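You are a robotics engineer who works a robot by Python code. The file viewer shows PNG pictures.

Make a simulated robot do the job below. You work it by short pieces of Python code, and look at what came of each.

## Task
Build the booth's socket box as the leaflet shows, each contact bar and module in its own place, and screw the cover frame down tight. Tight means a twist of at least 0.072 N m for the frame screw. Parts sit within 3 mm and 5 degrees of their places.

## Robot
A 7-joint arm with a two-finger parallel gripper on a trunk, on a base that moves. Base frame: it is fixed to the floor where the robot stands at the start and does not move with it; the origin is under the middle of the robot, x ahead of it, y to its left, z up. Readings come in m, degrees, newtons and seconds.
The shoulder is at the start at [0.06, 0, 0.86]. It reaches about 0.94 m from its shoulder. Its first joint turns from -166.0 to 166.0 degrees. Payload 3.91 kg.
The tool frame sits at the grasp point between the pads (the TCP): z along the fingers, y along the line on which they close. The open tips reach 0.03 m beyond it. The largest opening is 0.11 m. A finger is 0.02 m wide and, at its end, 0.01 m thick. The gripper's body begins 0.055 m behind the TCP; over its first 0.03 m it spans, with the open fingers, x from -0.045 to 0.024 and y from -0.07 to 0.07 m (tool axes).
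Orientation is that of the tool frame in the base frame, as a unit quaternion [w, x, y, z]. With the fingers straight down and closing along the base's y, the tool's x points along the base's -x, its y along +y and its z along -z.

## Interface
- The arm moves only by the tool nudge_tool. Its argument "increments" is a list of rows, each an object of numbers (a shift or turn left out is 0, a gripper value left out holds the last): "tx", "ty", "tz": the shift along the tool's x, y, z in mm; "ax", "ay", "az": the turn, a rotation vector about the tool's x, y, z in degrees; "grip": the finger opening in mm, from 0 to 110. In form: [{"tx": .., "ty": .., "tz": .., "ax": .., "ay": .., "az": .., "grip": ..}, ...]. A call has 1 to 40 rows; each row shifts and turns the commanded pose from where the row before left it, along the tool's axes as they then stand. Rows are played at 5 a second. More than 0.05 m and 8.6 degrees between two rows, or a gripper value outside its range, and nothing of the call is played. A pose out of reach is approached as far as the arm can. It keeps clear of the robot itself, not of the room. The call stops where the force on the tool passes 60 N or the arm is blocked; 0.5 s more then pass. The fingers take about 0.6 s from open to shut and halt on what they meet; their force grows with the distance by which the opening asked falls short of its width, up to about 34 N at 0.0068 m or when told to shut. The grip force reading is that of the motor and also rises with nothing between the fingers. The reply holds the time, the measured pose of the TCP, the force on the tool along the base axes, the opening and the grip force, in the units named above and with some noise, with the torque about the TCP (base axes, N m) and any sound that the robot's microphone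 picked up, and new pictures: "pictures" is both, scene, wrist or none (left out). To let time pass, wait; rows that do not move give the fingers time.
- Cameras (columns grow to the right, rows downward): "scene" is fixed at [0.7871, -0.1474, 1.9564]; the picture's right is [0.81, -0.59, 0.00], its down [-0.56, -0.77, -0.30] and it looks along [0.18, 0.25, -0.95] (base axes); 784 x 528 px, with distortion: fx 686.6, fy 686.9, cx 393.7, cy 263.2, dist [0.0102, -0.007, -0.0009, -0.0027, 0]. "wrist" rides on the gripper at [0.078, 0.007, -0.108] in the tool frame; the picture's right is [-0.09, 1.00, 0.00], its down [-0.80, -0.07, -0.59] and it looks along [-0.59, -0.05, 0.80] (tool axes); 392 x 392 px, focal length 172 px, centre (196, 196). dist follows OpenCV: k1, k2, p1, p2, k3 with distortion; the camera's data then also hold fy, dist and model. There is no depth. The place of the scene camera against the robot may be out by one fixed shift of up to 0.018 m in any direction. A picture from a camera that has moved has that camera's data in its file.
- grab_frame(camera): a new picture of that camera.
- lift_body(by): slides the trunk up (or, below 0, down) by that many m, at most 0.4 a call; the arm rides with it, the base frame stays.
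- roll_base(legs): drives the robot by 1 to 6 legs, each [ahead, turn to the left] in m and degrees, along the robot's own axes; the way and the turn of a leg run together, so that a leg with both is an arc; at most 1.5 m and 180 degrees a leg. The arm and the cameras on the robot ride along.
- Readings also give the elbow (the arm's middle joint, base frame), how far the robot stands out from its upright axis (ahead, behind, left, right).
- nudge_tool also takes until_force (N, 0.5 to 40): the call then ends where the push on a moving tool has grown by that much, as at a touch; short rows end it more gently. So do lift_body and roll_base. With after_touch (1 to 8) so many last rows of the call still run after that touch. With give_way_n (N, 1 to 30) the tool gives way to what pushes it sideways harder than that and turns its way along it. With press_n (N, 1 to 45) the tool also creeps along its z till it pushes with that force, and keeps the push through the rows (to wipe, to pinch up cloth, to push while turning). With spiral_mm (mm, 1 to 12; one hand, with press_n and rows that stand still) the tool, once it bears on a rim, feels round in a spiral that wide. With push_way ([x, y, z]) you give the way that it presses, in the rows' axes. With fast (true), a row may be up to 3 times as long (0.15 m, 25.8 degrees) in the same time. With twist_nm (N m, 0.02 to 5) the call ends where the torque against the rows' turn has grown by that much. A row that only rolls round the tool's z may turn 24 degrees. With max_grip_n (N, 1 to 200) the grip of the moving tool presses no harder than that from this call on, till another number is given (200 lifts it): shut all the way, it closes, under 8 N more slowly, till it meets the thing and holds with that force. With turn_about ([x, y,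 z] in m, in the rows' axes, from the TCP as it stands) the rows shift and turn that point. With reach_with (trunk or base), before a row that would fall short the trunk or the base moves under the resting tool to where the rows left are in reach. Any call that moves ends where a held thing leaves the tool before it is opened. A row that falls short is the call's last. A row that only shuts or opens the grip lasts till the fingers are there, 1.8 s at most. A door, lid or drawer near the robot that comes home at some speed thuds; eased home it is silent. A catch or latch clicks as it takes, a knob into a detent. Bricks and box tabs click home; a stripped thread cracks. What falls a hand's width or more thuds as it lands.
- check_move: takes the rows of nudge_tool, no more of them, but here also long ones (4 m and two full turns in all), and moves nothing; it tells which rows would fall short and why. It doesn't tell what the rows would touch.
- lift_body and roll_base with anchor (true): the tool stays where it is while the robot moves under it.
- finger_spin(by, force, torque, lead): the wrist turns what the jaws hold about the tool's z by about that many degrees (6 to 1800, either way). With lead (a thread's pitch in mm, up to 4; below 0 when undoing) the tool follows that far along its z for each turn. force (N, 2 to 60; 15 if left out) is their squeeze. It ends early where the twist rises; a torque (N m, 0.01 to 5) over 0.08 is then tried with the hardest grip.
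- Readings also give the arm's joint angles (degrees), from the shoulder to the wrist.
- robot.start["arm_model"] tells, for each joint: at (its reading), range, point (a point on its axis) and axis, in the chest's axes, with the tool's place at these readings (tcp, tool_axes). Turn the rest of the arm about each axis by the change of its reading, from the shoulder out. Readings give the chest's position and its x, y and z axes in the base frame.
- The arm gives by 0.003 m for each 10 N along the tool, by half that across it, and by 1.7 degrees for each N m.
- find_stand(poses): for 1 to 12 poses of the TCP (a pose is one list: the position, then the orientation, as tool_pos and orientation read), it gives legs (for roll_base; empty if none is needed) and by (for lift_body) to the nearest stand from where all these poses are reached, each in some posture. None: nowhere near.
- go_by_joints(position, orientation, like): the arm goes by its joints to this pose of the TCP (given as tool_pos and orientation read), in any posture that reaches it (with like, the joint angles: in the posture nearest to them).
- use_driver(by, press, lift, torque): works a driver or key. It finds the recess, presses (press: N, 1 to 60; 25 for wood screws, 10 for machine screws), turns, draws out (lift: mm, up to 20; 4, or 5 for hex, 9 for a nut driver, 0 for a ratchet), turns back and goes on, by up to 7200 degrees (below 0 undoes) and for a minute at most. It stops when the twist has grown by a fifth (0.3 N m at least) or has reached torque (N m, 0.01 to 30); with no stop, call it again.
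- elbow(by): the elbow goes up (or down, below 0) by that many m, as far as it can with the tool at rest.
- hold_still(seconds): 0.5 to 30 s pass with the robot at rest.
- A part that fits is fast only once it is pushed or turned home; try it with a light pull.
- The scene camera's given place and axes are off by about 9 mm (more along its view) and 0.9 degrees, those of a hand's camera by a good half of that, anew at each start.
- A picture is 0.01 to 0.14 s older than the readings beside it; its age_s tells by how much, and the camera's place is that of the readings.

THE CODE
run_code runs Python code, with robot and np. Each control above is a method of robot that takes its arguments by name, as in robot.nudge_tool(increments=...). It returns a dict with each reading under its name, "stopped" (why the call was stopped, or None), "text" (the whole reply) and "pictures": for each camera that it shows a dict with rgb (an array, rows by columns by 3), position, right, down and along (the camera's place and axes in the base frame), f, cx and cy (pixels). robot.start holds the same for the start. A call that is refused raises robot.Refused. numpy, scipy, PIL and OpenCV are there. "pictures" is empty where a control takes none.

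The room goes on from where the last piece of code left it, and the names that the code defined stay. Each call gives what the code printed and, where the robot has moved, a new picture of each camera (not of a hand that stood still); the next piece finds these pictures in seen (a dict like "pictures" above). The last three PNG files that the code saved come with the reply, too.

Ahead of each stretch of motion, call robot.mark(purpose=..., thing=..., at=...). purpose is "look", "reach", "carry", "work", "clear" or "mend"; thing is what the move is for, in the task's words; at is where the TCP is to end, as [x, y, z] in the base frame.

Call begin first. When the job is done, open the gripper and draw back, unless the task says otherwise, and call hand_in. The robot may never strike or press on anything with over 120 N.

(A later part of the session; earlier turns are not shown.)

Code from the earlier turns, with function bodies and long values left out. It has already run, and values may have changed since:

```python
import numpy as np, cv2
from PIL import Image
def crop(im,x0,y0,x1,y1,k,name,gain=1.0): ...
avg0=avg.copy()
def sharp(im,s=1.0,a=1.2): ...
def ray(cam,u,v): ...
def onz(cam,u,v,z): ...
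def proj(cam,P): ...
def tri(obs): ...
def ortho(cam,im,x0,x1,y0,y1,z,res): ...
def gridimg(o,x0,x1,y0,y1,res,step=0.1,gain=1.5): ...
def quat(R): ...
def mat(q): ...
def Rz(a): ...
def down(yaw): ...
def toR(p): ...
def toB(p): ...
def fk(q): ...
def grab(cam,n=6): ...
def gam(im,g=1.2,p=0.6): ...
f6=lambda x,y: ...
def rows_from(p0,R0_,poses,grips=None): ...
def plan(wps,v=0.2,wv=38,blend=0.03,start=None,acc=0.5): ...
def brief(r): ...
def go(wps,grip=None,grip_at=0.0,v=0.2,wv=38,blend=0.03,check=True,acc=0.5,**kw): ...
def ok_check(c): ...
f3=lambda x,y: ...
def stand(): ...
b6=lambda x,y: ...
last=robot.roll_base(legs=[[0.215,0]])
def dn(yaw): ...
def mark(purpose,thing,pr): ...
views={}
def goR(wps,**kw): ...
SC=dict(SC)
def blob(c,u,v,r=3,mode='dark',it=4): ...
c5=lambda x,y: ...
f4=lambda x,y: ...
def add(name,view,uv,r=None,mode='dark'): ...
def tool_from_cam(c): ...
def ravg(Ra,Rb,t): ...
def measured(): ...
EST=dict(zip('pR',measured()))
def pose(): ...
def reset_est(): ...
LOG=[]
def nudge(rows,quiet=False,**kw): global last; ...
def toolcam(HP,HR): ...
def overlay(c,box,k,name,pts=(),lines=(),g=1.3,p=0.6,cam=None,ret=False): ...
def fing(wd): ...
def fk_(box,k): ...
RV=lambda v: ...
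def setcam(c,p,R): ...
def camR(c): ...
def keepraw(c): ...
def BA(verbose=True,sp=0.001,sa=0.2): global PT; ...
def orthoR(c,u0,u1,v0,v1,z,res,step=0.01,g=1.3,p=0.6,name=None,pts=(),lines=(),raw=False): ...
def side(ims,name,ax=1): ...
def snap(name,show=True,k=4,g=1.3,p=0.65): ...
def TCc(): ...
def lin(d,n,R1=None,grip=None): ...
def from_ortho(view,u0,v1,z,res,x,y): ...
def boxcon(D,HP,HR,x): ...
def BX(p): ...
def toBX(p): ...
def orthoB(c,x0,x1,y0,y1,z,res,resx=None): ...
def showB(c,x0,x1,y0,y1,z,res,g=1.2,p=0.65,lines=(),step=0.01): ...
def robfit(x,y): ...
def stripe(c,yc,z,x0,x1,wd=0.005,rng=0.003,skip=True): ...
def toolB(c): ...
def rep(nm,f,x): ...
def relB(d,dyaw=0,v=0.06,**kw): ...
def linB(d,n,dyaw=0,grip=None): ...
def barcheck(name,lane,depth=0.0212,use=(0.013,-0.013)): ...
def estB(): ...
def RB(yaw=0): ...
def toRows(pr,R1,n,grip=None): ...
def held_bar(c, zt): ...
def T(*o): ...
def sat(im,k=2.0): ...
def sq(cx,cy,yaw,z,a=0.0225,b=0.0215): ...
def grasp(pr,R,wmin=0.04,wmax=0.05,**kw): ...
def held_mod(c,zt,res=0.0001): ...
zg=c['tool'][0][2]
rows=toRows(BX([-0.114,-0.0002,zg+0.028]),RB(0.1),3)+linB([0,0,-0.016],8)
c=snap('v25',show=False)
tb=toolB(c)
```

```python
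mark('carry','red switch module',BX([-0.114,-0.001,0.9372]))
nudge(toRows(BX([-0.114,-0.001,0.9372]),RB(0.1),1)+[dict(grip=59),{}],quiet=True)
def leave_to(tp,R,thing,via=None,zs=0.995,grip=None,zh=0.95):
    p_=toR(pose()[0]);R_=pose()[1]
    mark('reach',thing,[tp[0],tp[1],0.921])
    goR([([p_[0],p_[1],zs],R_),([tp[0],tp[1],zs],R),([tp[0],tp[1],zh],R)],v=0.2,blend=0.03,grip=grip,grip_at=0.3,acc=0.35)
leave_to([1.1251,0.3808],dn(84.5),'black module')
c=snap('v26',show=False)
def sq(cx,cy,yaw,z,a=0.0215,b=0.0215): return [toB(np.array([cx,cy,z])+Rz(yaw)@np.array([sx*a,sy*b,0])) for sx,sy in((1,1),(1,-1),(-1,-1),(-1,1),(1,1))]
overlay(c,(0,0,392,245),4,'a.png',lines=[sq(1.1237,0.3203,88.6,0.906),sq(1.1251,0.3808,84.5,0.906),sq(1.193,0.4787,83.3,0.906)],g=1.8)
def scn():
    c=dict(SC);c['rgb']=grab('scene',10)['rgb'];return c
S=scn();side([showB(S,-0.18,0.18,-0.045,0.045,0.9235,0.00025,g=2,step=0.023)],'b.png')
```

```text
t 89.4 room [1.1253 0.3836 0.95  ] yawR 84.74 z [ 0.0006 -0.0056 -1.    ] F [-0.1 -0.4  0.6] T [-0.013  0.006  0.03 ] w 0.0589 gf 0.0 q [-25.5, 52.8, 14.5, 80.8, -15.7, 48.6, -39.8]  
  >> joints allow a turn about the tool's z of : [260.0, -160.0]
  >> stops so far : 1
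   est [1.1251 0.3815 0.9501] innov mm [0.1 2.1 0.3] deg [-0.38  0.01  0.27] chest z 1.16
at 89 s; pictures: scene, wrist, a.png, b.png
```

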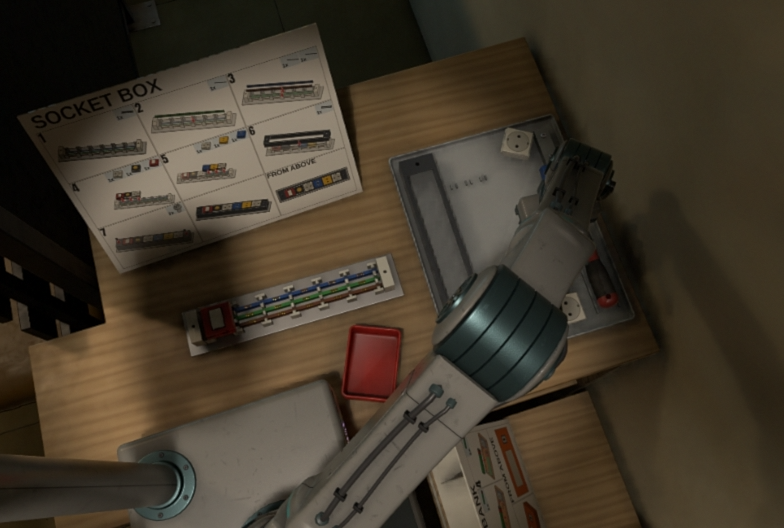

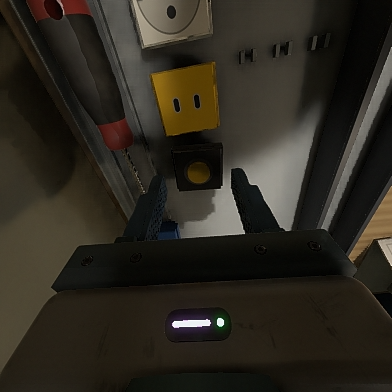

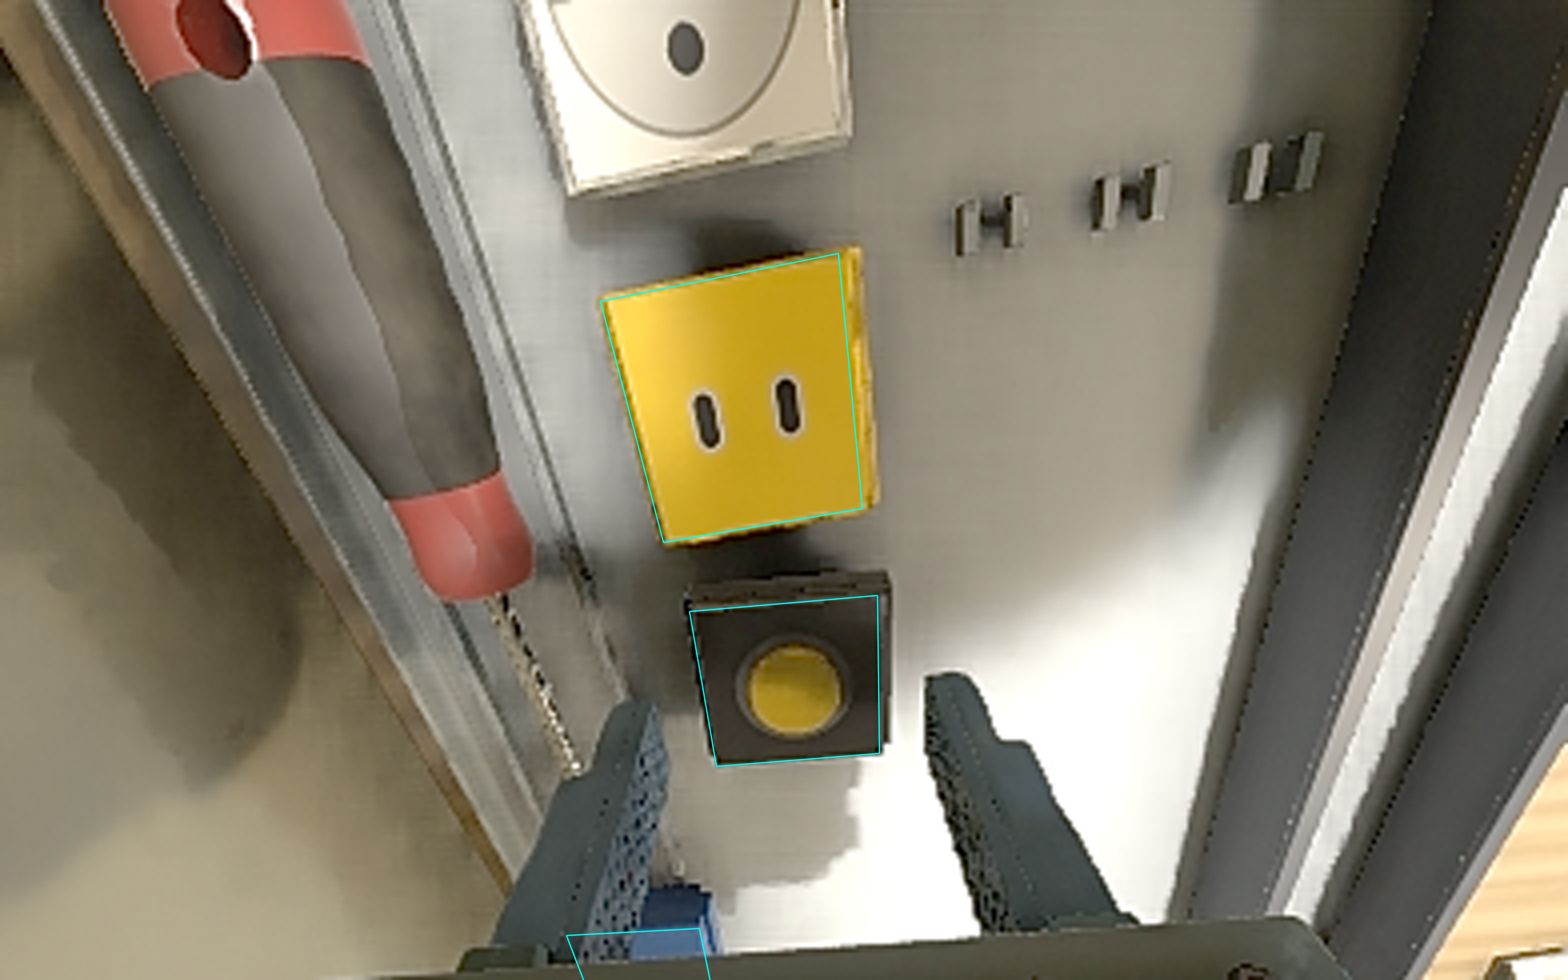

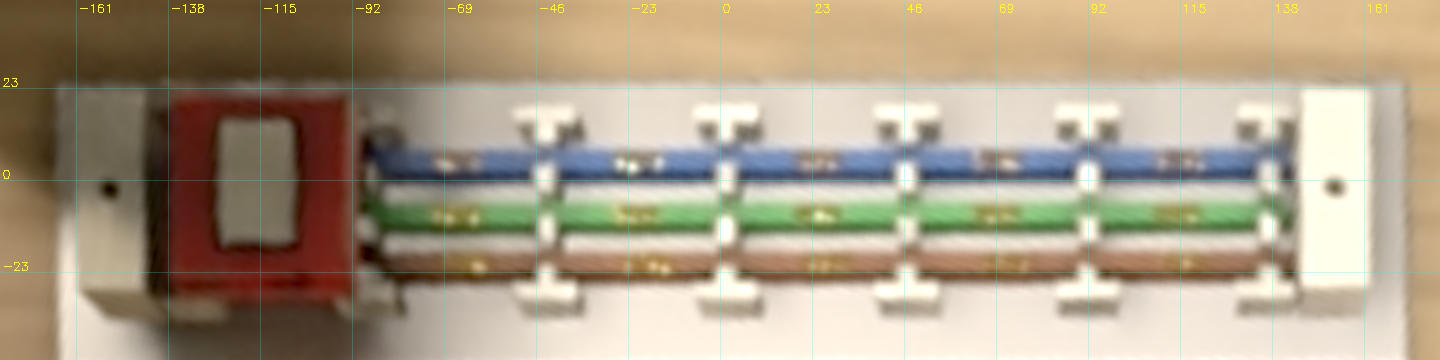

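```python
def carry_mod(n,thing,xb,yb):
    global zg
    c=snap('v%d'%n,show=False);zg=c['tool'][0][2];print('zg',zg)
    p_=toR(pose()[0]);R_=pose()[1]
    mark('carry',thing,BX([xb,yb,zg+0.0172]))
    goR([([p_[0],p_[1],1.0],R_),(BX([xb,yb,1.0]),RB(0.1)),(BX([xb,yb,zg+0.044]),RB(0.1))],v=0.18,blend=0.03,acc=0.35)
    c=snap('v%d'%(n+1),show=False);tb=toolB(c);print(tb,estB())
    side([held_mod(views['v24'],0.9200-0.9062),held_mod(c,zg-0.9062)],'b.png')
    side([showB(c,xb-0.075,xb+0.085,-0.035,0.035,z,0.00011,g=2) for z in (0.906,tb[0][2]-(zg-0.9062))],'a.png',0)
grasp([1.1249,0.3806,0.921],dn(84.5))
carry_mod(27,'black module',-0.069,-0.0006)
```

```text
t 91.5 room [1.125  0.3813 0.9211] yawR 84.33 z [ 0.  0. -1.] F [-0.1 -0.   0. ] T [-0.    -0.032 -0.01 ] w 0.0481 gf 34.2 q [-25.7, 55.4, 13.9, 81.2, -16.1, 45.3, -39.1]  
  >> mean force : [0.02, 0.15, 0.18]
  >> joints allow a turn about the tool's z of : [260.0, -160.0]
  >> stops so far : 1
   est [1.1249 0.3809 0.9209] innov mm [ 0.1  1.2 -0.4] deg [ 0.04 -0.06 -0.14] chest z 1.16
zg 0.9206190963103
t 96.0 room [0.642  0.4106 0.9641] yawR 178.77 z [-0.0017 -0.0023 -1.    ] F [0.1 0.4 0.1] T [-0.01  -0.003  0.01 ] w 0.0481 gf 34.1 q [-58.0, 31.7, 34.0, 131.4, -39.8, 27.2, -54.1]  
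  >> joints allow a turn about the tool's z of : [230.0, -140.0]
  >> stops so far : 1
   est [0.6427 0.4096 0.9644] innov mm [-0.5  0.7 -0.9] deg [-0.16  0.11  0.04] chest z 1.1601
(array([-0.0695,  0.0001,  0.9638]), np.float64(0.14262304315366817), array([-0.0018, -0.0029, -1.    ])) (array([-0.0691, -0.0005,  0.9644]), np.float64(0.10854798619555461))
at 96 s; pictures: scene, wrist, b.png, a.png
```

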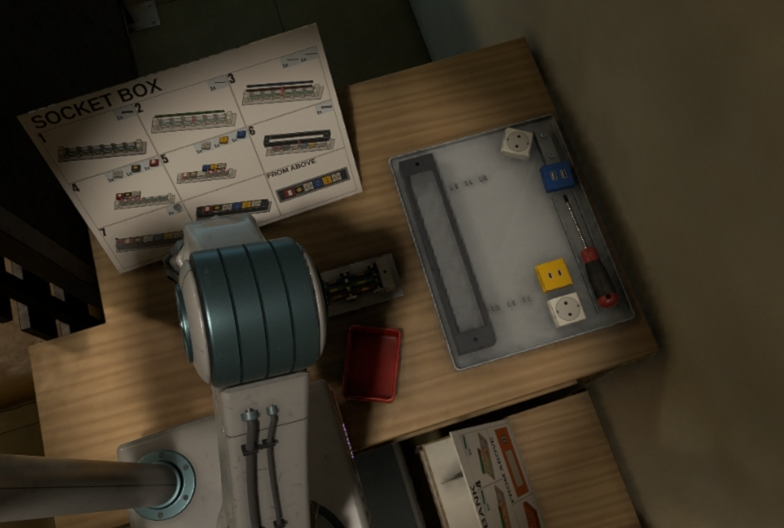

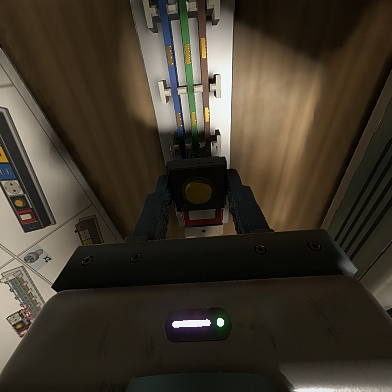

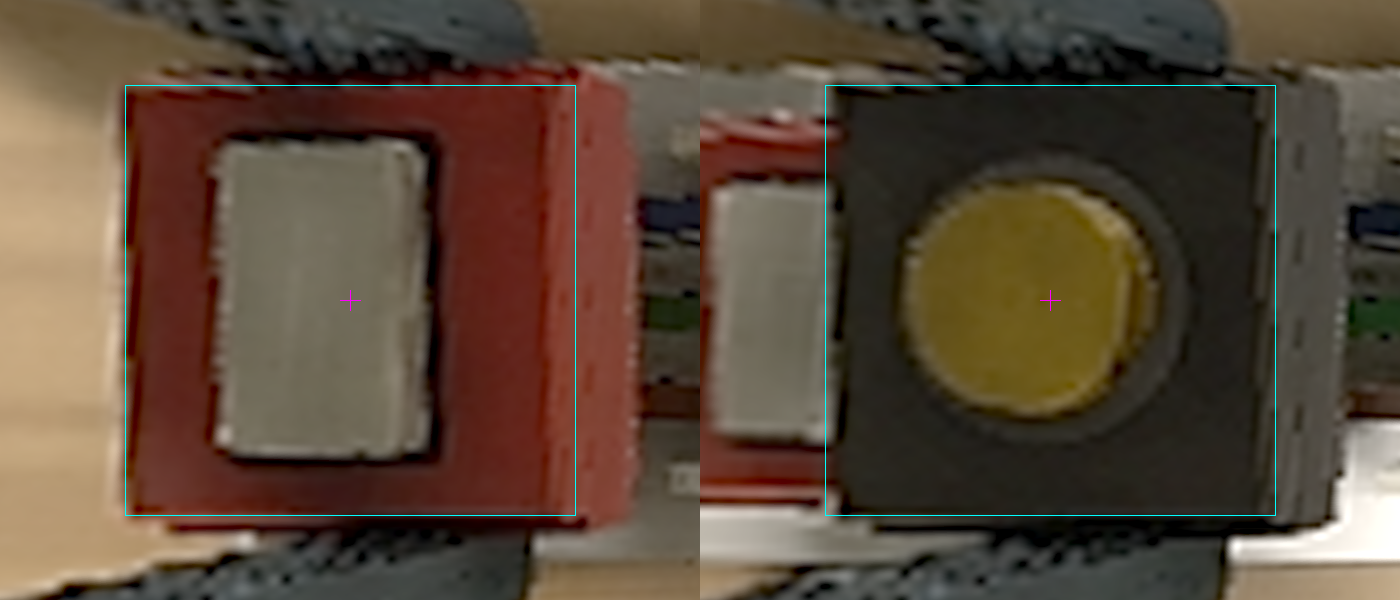

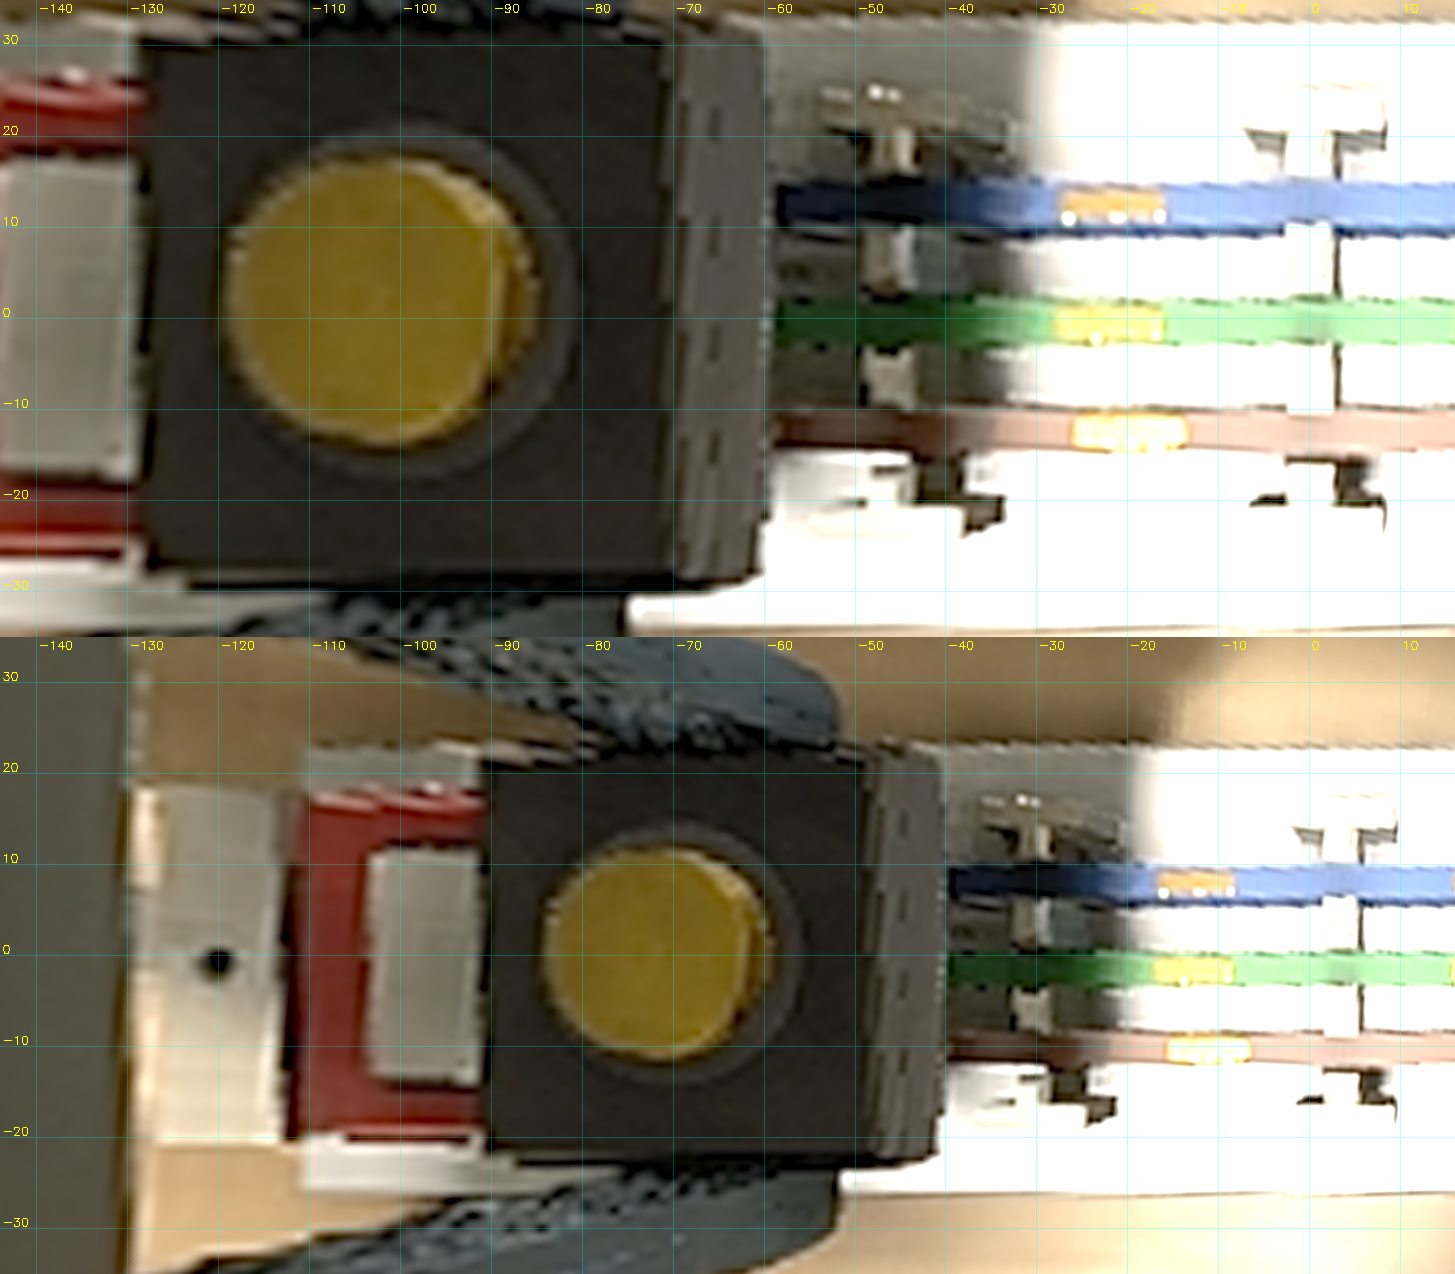

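```python
def seat(xb,yb,R=None,dz=0.0172):
    R=RB(0.1) if R is None else R
    rows=toRows(BX([xb,yb,zg+dz+0.011]),R,3)+linB([0,0,-0.016],8)
    nudge(rows,until_force=6)
    d=toR(pose()[0])[2]-zg;print('seat depth',d,estB())
    assert last['stopped'] and abs(d-dz)<0.0022,'not seated'
def letgo(thing,g=59):
    p_=toR(pose()[0]);mark('clear',thing,p_)
    nudge([dict(grip=g),{}],quiet=True)
seat(-0.0687,-0.0004);letgo('black module',58)
leave_to([1.1219,0.261],dn(88.8),'white socket module')
c=snap('v29',show=False)
overlay(c,(0,0,392,245),4,'a.png',lines=[sq(1.1237,0.3203,88.6,0.906),sq(1.1219,0.261,88.8,0.906)],g=1.3)
S=scn();side([showB(S,-0.18,0.18,-0.045,0.045,0.9235,0.00025,g=2,step=0.023)],'b.png')
```

```text
t 98.7 room [0.6429 0.4093 0.9369] yawR 178.66 z [-0.0017 -0.0023 -1.    ] F [-0.   0.7  0.2] T [0.035 0.022 0.01 ] w 0.0481 gf 34.2 q [-62.0, 35.0, 29.2, 131.3, -44.2, 23.5, -50.2] STOP stopped in row 11: the force on the tool changed by as much as was asked; the commanded pose now lies on the row's line, as far along as the tool got
  >> joints allow a turn about the tool's z of : [260.0, -150.0]
  >> stops so far : 1
  >> stopped in row 11 : the force on the tool changed by as much as was asked; the commanded pose now lies on the row's line, as far along as the tool got
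   est [0.6426 0.4098 0.9373] innov mm [-0.5  0.2  4.5] deg [-0.07  0.11  0.03] chest z 1.16
seat depth 0.016709341039806924 (array([-0.0692, -0.0002,  0.9373]), np.float64(0.12929501526339282))
t 103.2 room [1.123  0.2617 0.9494] yawR 88.78 z [ 0.0016 -0.0012 -1.    ] F [-0.5  0.3  0.5] T [-0.013  0.006  0.02 ] w 0.058 gf 0.2 q [-13.0, 45.7, 15.5, 96.5, -17.4, 40.1, -51.4]  
  >> joints allow a turn about the tool's z of : [280.0, -150.0]
  >> stops so far : 1
   est [1.1221 0.2612 0.9497] innov mm [ 0.5  0.7 -0.9] deg [-0.17 -0.12  0.03] chest z 1.1601
at 103 s; pictures: scene, wrist, a.png, b.png
```

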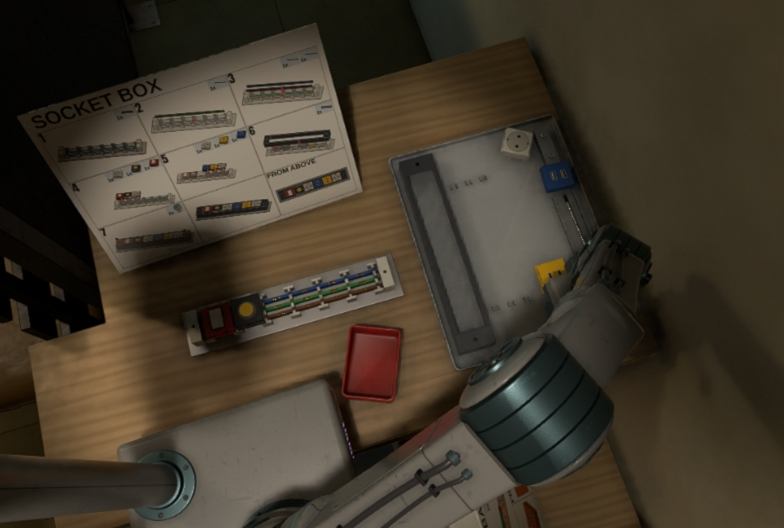

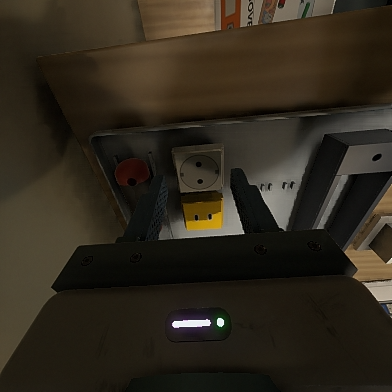

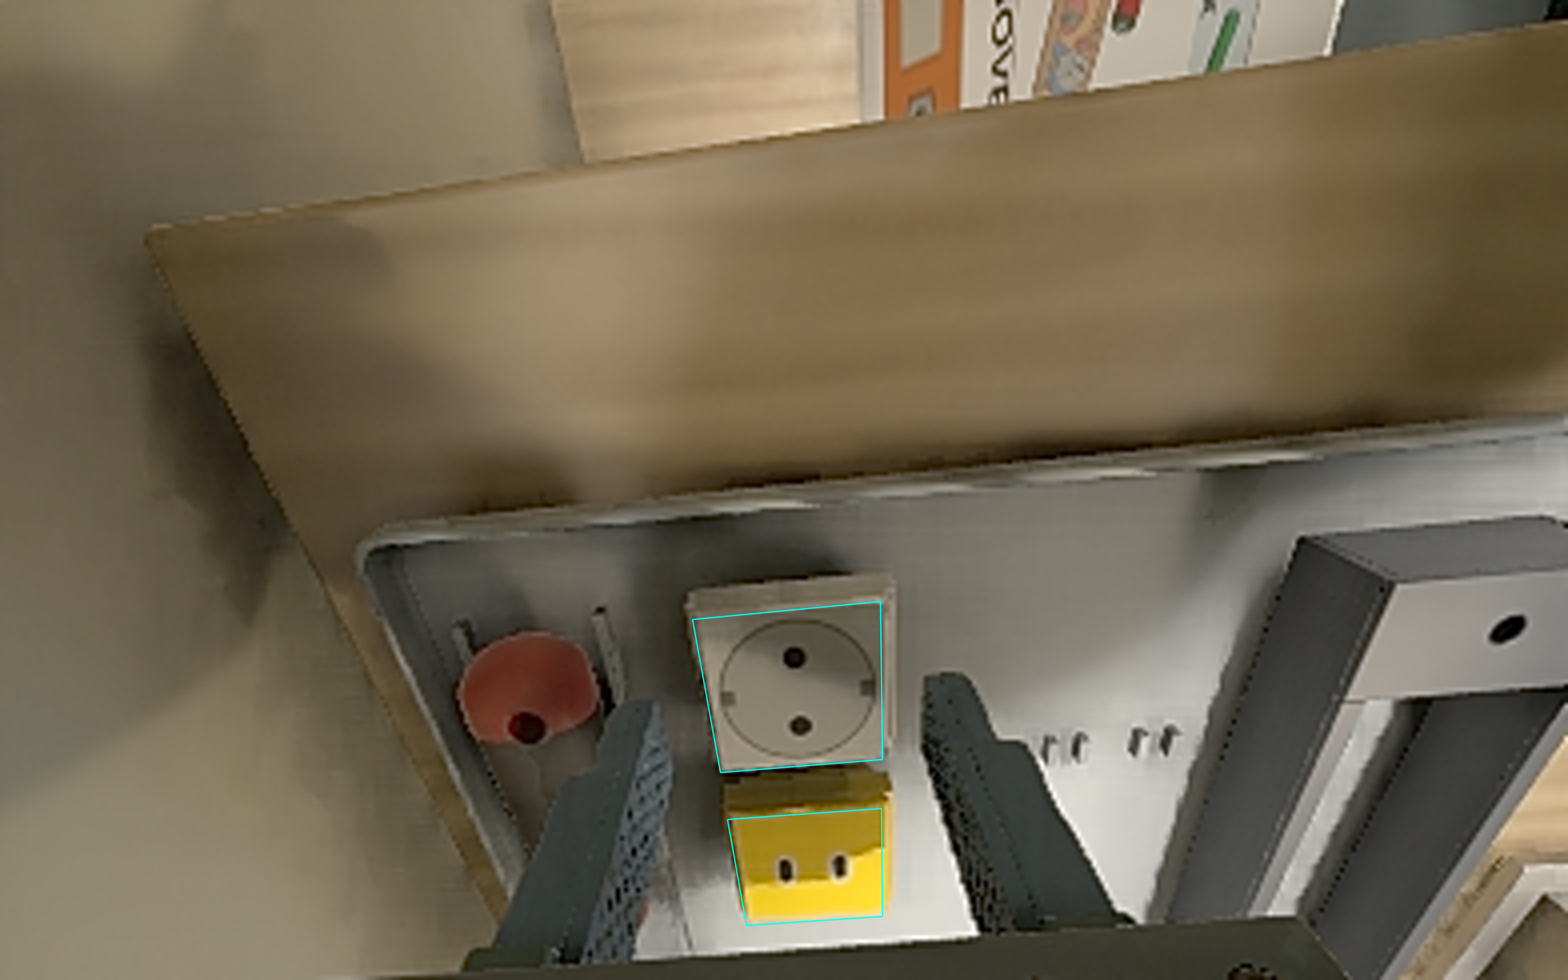

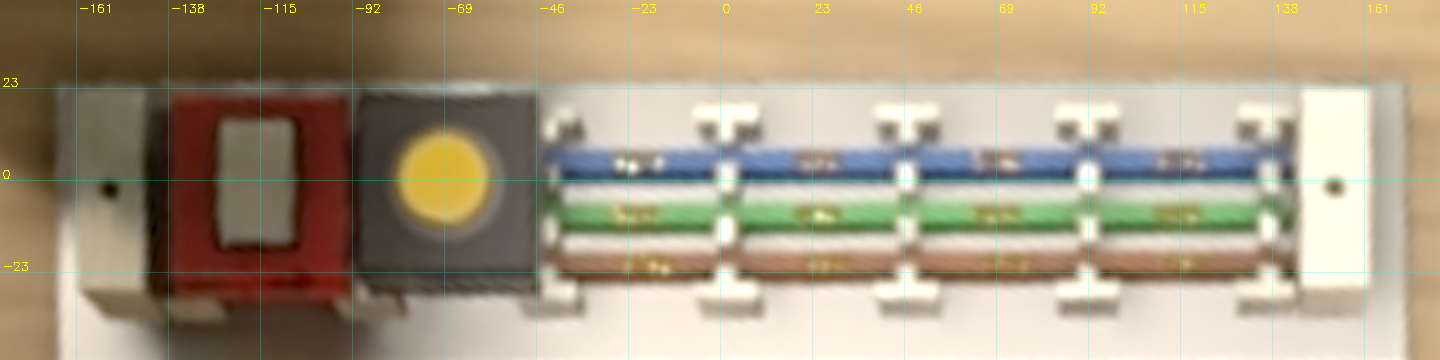

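```python
S29=S
grasp([1.1216,0.261,0.921],dn(88.8))
carry_mod(30,'white socket module',-0.023,-0.0003)
```

```text
t 105.2 room [1.1204 0.2613 0.9211] yawR 88.88 z [ 0.0016 -0.0012 -1.    ] F [-0.4  0.7  0.2] T [-0.003  0.01  -0.04 ] w 0.0481 gf 34.4 q [-13.6, 48.6, 14.5, 96.7, -18.3, 37.1, -50.7]  
  >> mean force : [0.17, 0.16, 0.27]
  >> joints allow a turn about the tool's z of : [280.0, -150.0]
  >> stops so far : 1
   est [1.1215 0.261  0.9212] innov mm [-0.4 -0.2  0.7] deg [-0.12 -0.08  0.12] chest z 1.1601
zg 0.9216913557279083
t 109.4 room [0.6889 0.4073 0.9685] yawR 178.89 z [-0.0023  0.0017 -1.    ] F [ 0.2  0.3 -0.5] T [-0.016 -0.016  0.01 ] w 0.0481 gf 33.9 q [-49.9, 31.3, 35.2, 131.0, -39.4, 28.1, -62.0]  
  >> joints allow a turn about the tool's z of : [290.0, -140.0]
  >> stops so far : 1
   est [0.689  0.4073 0.9689] innov mm [ 0.2 -1.3  3.2] deg [0.09 0.08 0.24] chest z 1.1605
(array([-0.0228, -0.0016,  0.9689]), np.float64(0.3416949327005022), array([-0.0014,  0.0016, -1.    ])) (array([-0.0228, -0.0016,  0.9689]), np.float64(0.3416949327005024))
at 109 s; pictures: scene, wrist, b.png, a.png
```

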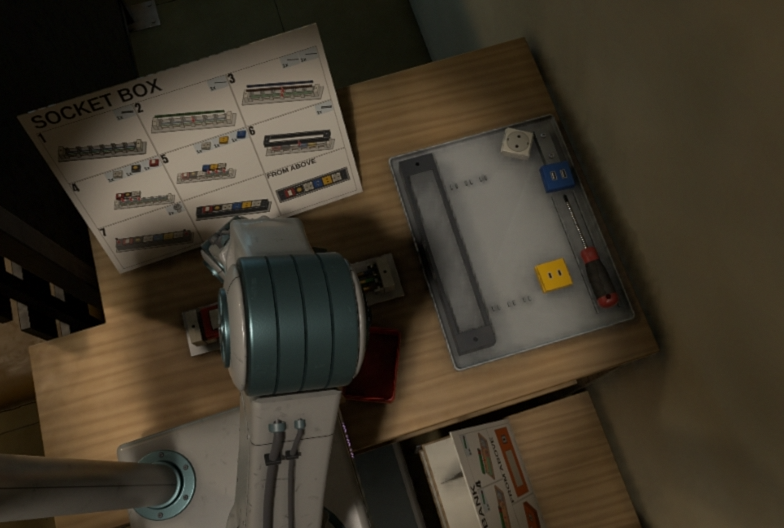

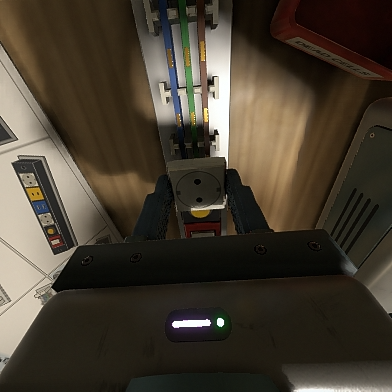

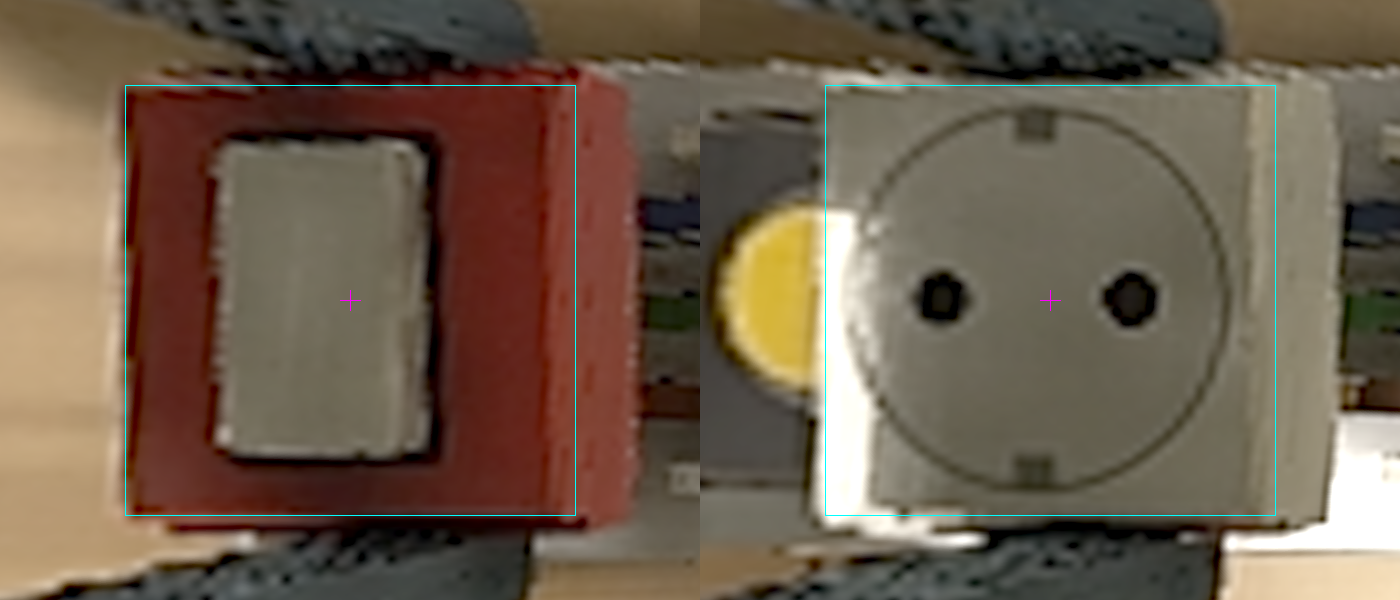

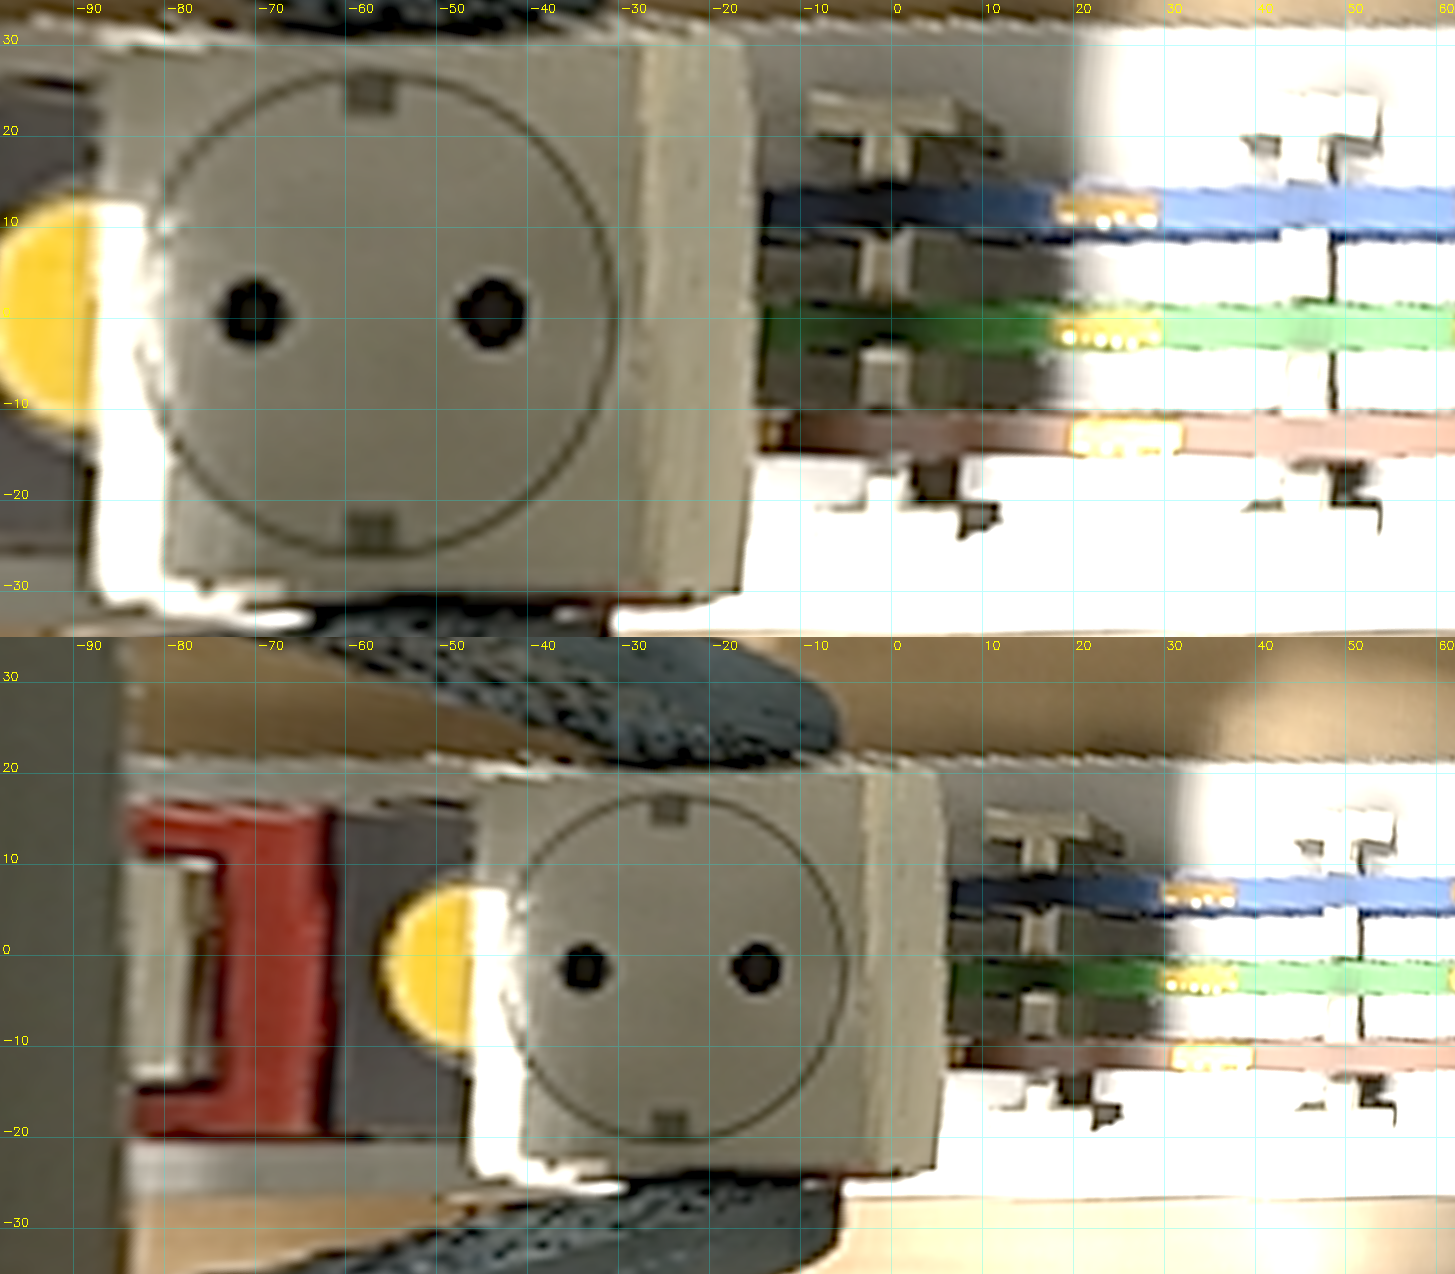

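```python
def unreset(g=0.3,n=3):
    p,R=LOG[-1][0],LOG[-1][1];EST['p']=p+g*(EST['p']-p);EST['R']=ravg(R,EST['R'],g);EST['n']=n
unreset()
seat(-0.0221,-0.0005)
c=views['v29']
print('table corner',toR(onz(c,*f4(146,235),0.881)),toR(tri([(c,*f4(146,235)),(SC,658,351),(views['w3'],*f3(177,445)),(views['w4'],*f3(360,428))])[0]))
print('table right far',toR(onz(SC,525,37.5,0.881)))
p_,e=tri([(SC,588,391),(views['w3'],*f3(335,347)),(views['w4'],*f3(446,335))]);print('rack back',toR(p_),e,toR(onz(c,*f4(583,160),p_[2])))
print('wall foot',toR(onz(SC,432,60,0)),toR(onz(SC,412,0,0)))
print('tray corner',toR(tri([(c,*f4(360,545)),(SC,*c5(1270,1083))])[0]))
def chk(wps):
    (p0,Ra),out=plan([(toB(p),R) for p,R in wps],0.24,42,0.03)
    return robot.check_move(increments=rows_from(p0,Ra,out))['text']
p_=toR(pose()[0]);R_=pose()[1]
print(chk([([p_[0],p_[1],0.995],R_),([1.193,0.4787,0.985],dn(83.3)),([1.193,0.4787,0.921],dn(83.3))]))
print(chk([([p_[0],p_[1],0.995],R_),([1.1515,0.558,0.985],dn(58.3)),([1.1515,0.558,0.921],dn(58.3))]))
```

```text
t 112.2 room [0.6896 0.4096 0.9379] yawR 178.66 z [-0.0003  0.002  -1.    ] F [ 1.1 -1.5  0.9] T [-0.026 -0.05   0.01 ] w 0.0481 gf 34.5 q [-54.3, 35.2, 29.9, 130.6, -44.2, 24.2, -57.6] STOP stopped in row 11: the force on the tool changed by as much as was asked; the commanded pose now lies on the row's line, as far along as the tool got
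  >> joints allow a turn about the tool's z of : [300.0, -140.0]
  >> stops so far : 1
  >> stopped in row 11 : the force on the tool changed by as much as was asked; the commanded pose now lies on the row's line, as far along as the tool got
   est [0.6891 0.4094 0.9386] innov mm [-0.6  1.   4.7] deg [0.1  0.03 0.03] chest z 1.1604
seat depth 0.016889644002903048 (array([-0.0227,  0.0005,  0.9386]), np.float64(0.13101021393499648))
table corner [1.2389 0.1581 0.881 ] [1.2384 0.1575 0.8804]
table right far [1.247  0.7596 0.881 ]
rack back [1.2415 0.1465 0.4247] [0.002, 0.0006, 0.0015] [1.2413 0.0974 0.4247]
wall foot [ 1.2958  1.3133 -0.    ] [ 1.3069  1.5553 -0.    ]
tray corner [1.2239 0.2197 0.8841]
every row is in reach
would fall short: row 18 (row 18: the arm is stretched; short by 0.007 m and 1.0 degrees; no clear posture reaches the last pose from here; it does with the base 0.1 m ahead and 0.0 to the left; it does with the tool turned by [19.0, -23.0, 0.0] degrees about the base axes; with reach_with the robot looks for a place from which the rows are in reach)
at 112 s; pictures: scene, wrist
```

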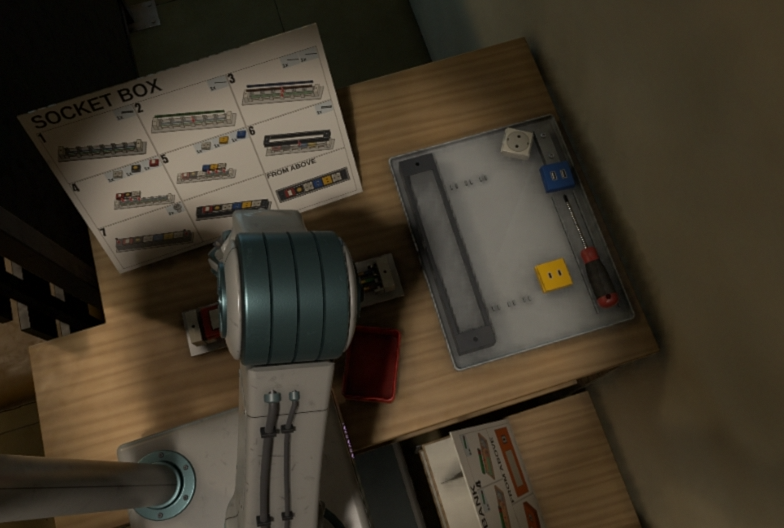

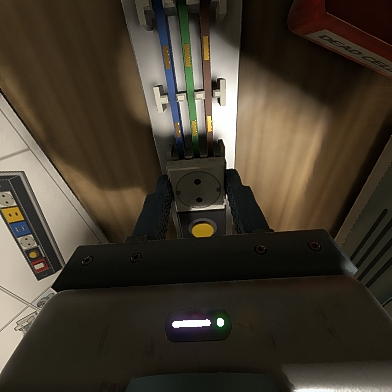

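```python
tc=TCc()
def onplane(cam,uv,n,d):
    o,r_=ray(cam,*uv);n=np.array(n,float);return o+r_*(d-n@o)/(n@r_)
for u in [(232,740),(975,688),(157,862),(1075,810),(175,878),(1075,835),(0,1120),(1176,965)]:
    print(u,onplane(tc,f3(*u),[1,0,0],0.024),onplane(tc,f3(*u),[1,0,0],0.032))
crop(gam(views['w1']['rgb'],1.5),300,180,392,330,8,'a.png')
crop(gam(avg0,2.0),380,0,580,130,7,'b.png')
for u in[(1075,707),(1176,815)]: print(toR(onz(views['w1'],*f3(*u),0)))
# wall texture stereo
def wallimg(c,Uw,res=0.004):
    vs=np.arange(-0.4,0.9,res);zs=np.arange(1.45,0.45,-res);V_,Z=np.meshgrid(vs,zs)
    uv=proj(c,toB(np.stack([Uw+0.02*(V_-0.48),V_,Z],-1))).astype(np.float32)
    o=cv2.remap(c['rgb'].mean(2).astype(np.float32),uv[...,0],uv[...,1],cv2.INTER_LINEAR)
    l=np.log(o+2);return cv2.GaussianBlur(l,(0,0),1.2)-cv2.GaussianBlur(l,(0,0),8)
ims=[np.clip(128+wallimg(views[v],1.28)*4000,0,255).astype(np.uint8) for v in('sc','w3','w4','w1','v1','v22','v26','v29')]
Image.fromarray(np.concatenate([np.concatenate(ims[:4],1),np.concatenate(ims[4:],1)],0)).save('c.png')
```

```text
(232, 740) [ 0.024  -0.0533 -0.0571] [ 0.032  -0.0453 -0.0638]
(975, 688) [ 0.024   0.0538 -0.0569] [ 0.032   0.0471 -0.0636]
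(157, 862) [ 0.024  -0.0525 -0.0749] [ 0.032  -0.0446 -0.0791]
(1075, 810) [ 0.024   0.0538 -0.0749] [ 0.032   0.0471 -0.0792]
(175, 878) [ 0.024  -0.0489 -0.0769] [ 0.032  -0.0415 -0.0809]
(1075, 835) [ 0.024   0.0518 -0.0776] [ 0.032   0.0454 -0.0815]
(0, 1120) [ 0.024  -0.0514 -0.0968] [ 0.032  -0.0436 -0.098 ]
(1176, 965) [ 0.024   0.0517 -0.0893] [ 0.032   0.0453 -0.0916]
[1.6433 2.6322 0.    ]
[2.3129 3.9136 0.    ]
at 112 s; pictures: a.png, b.png, c.png
```

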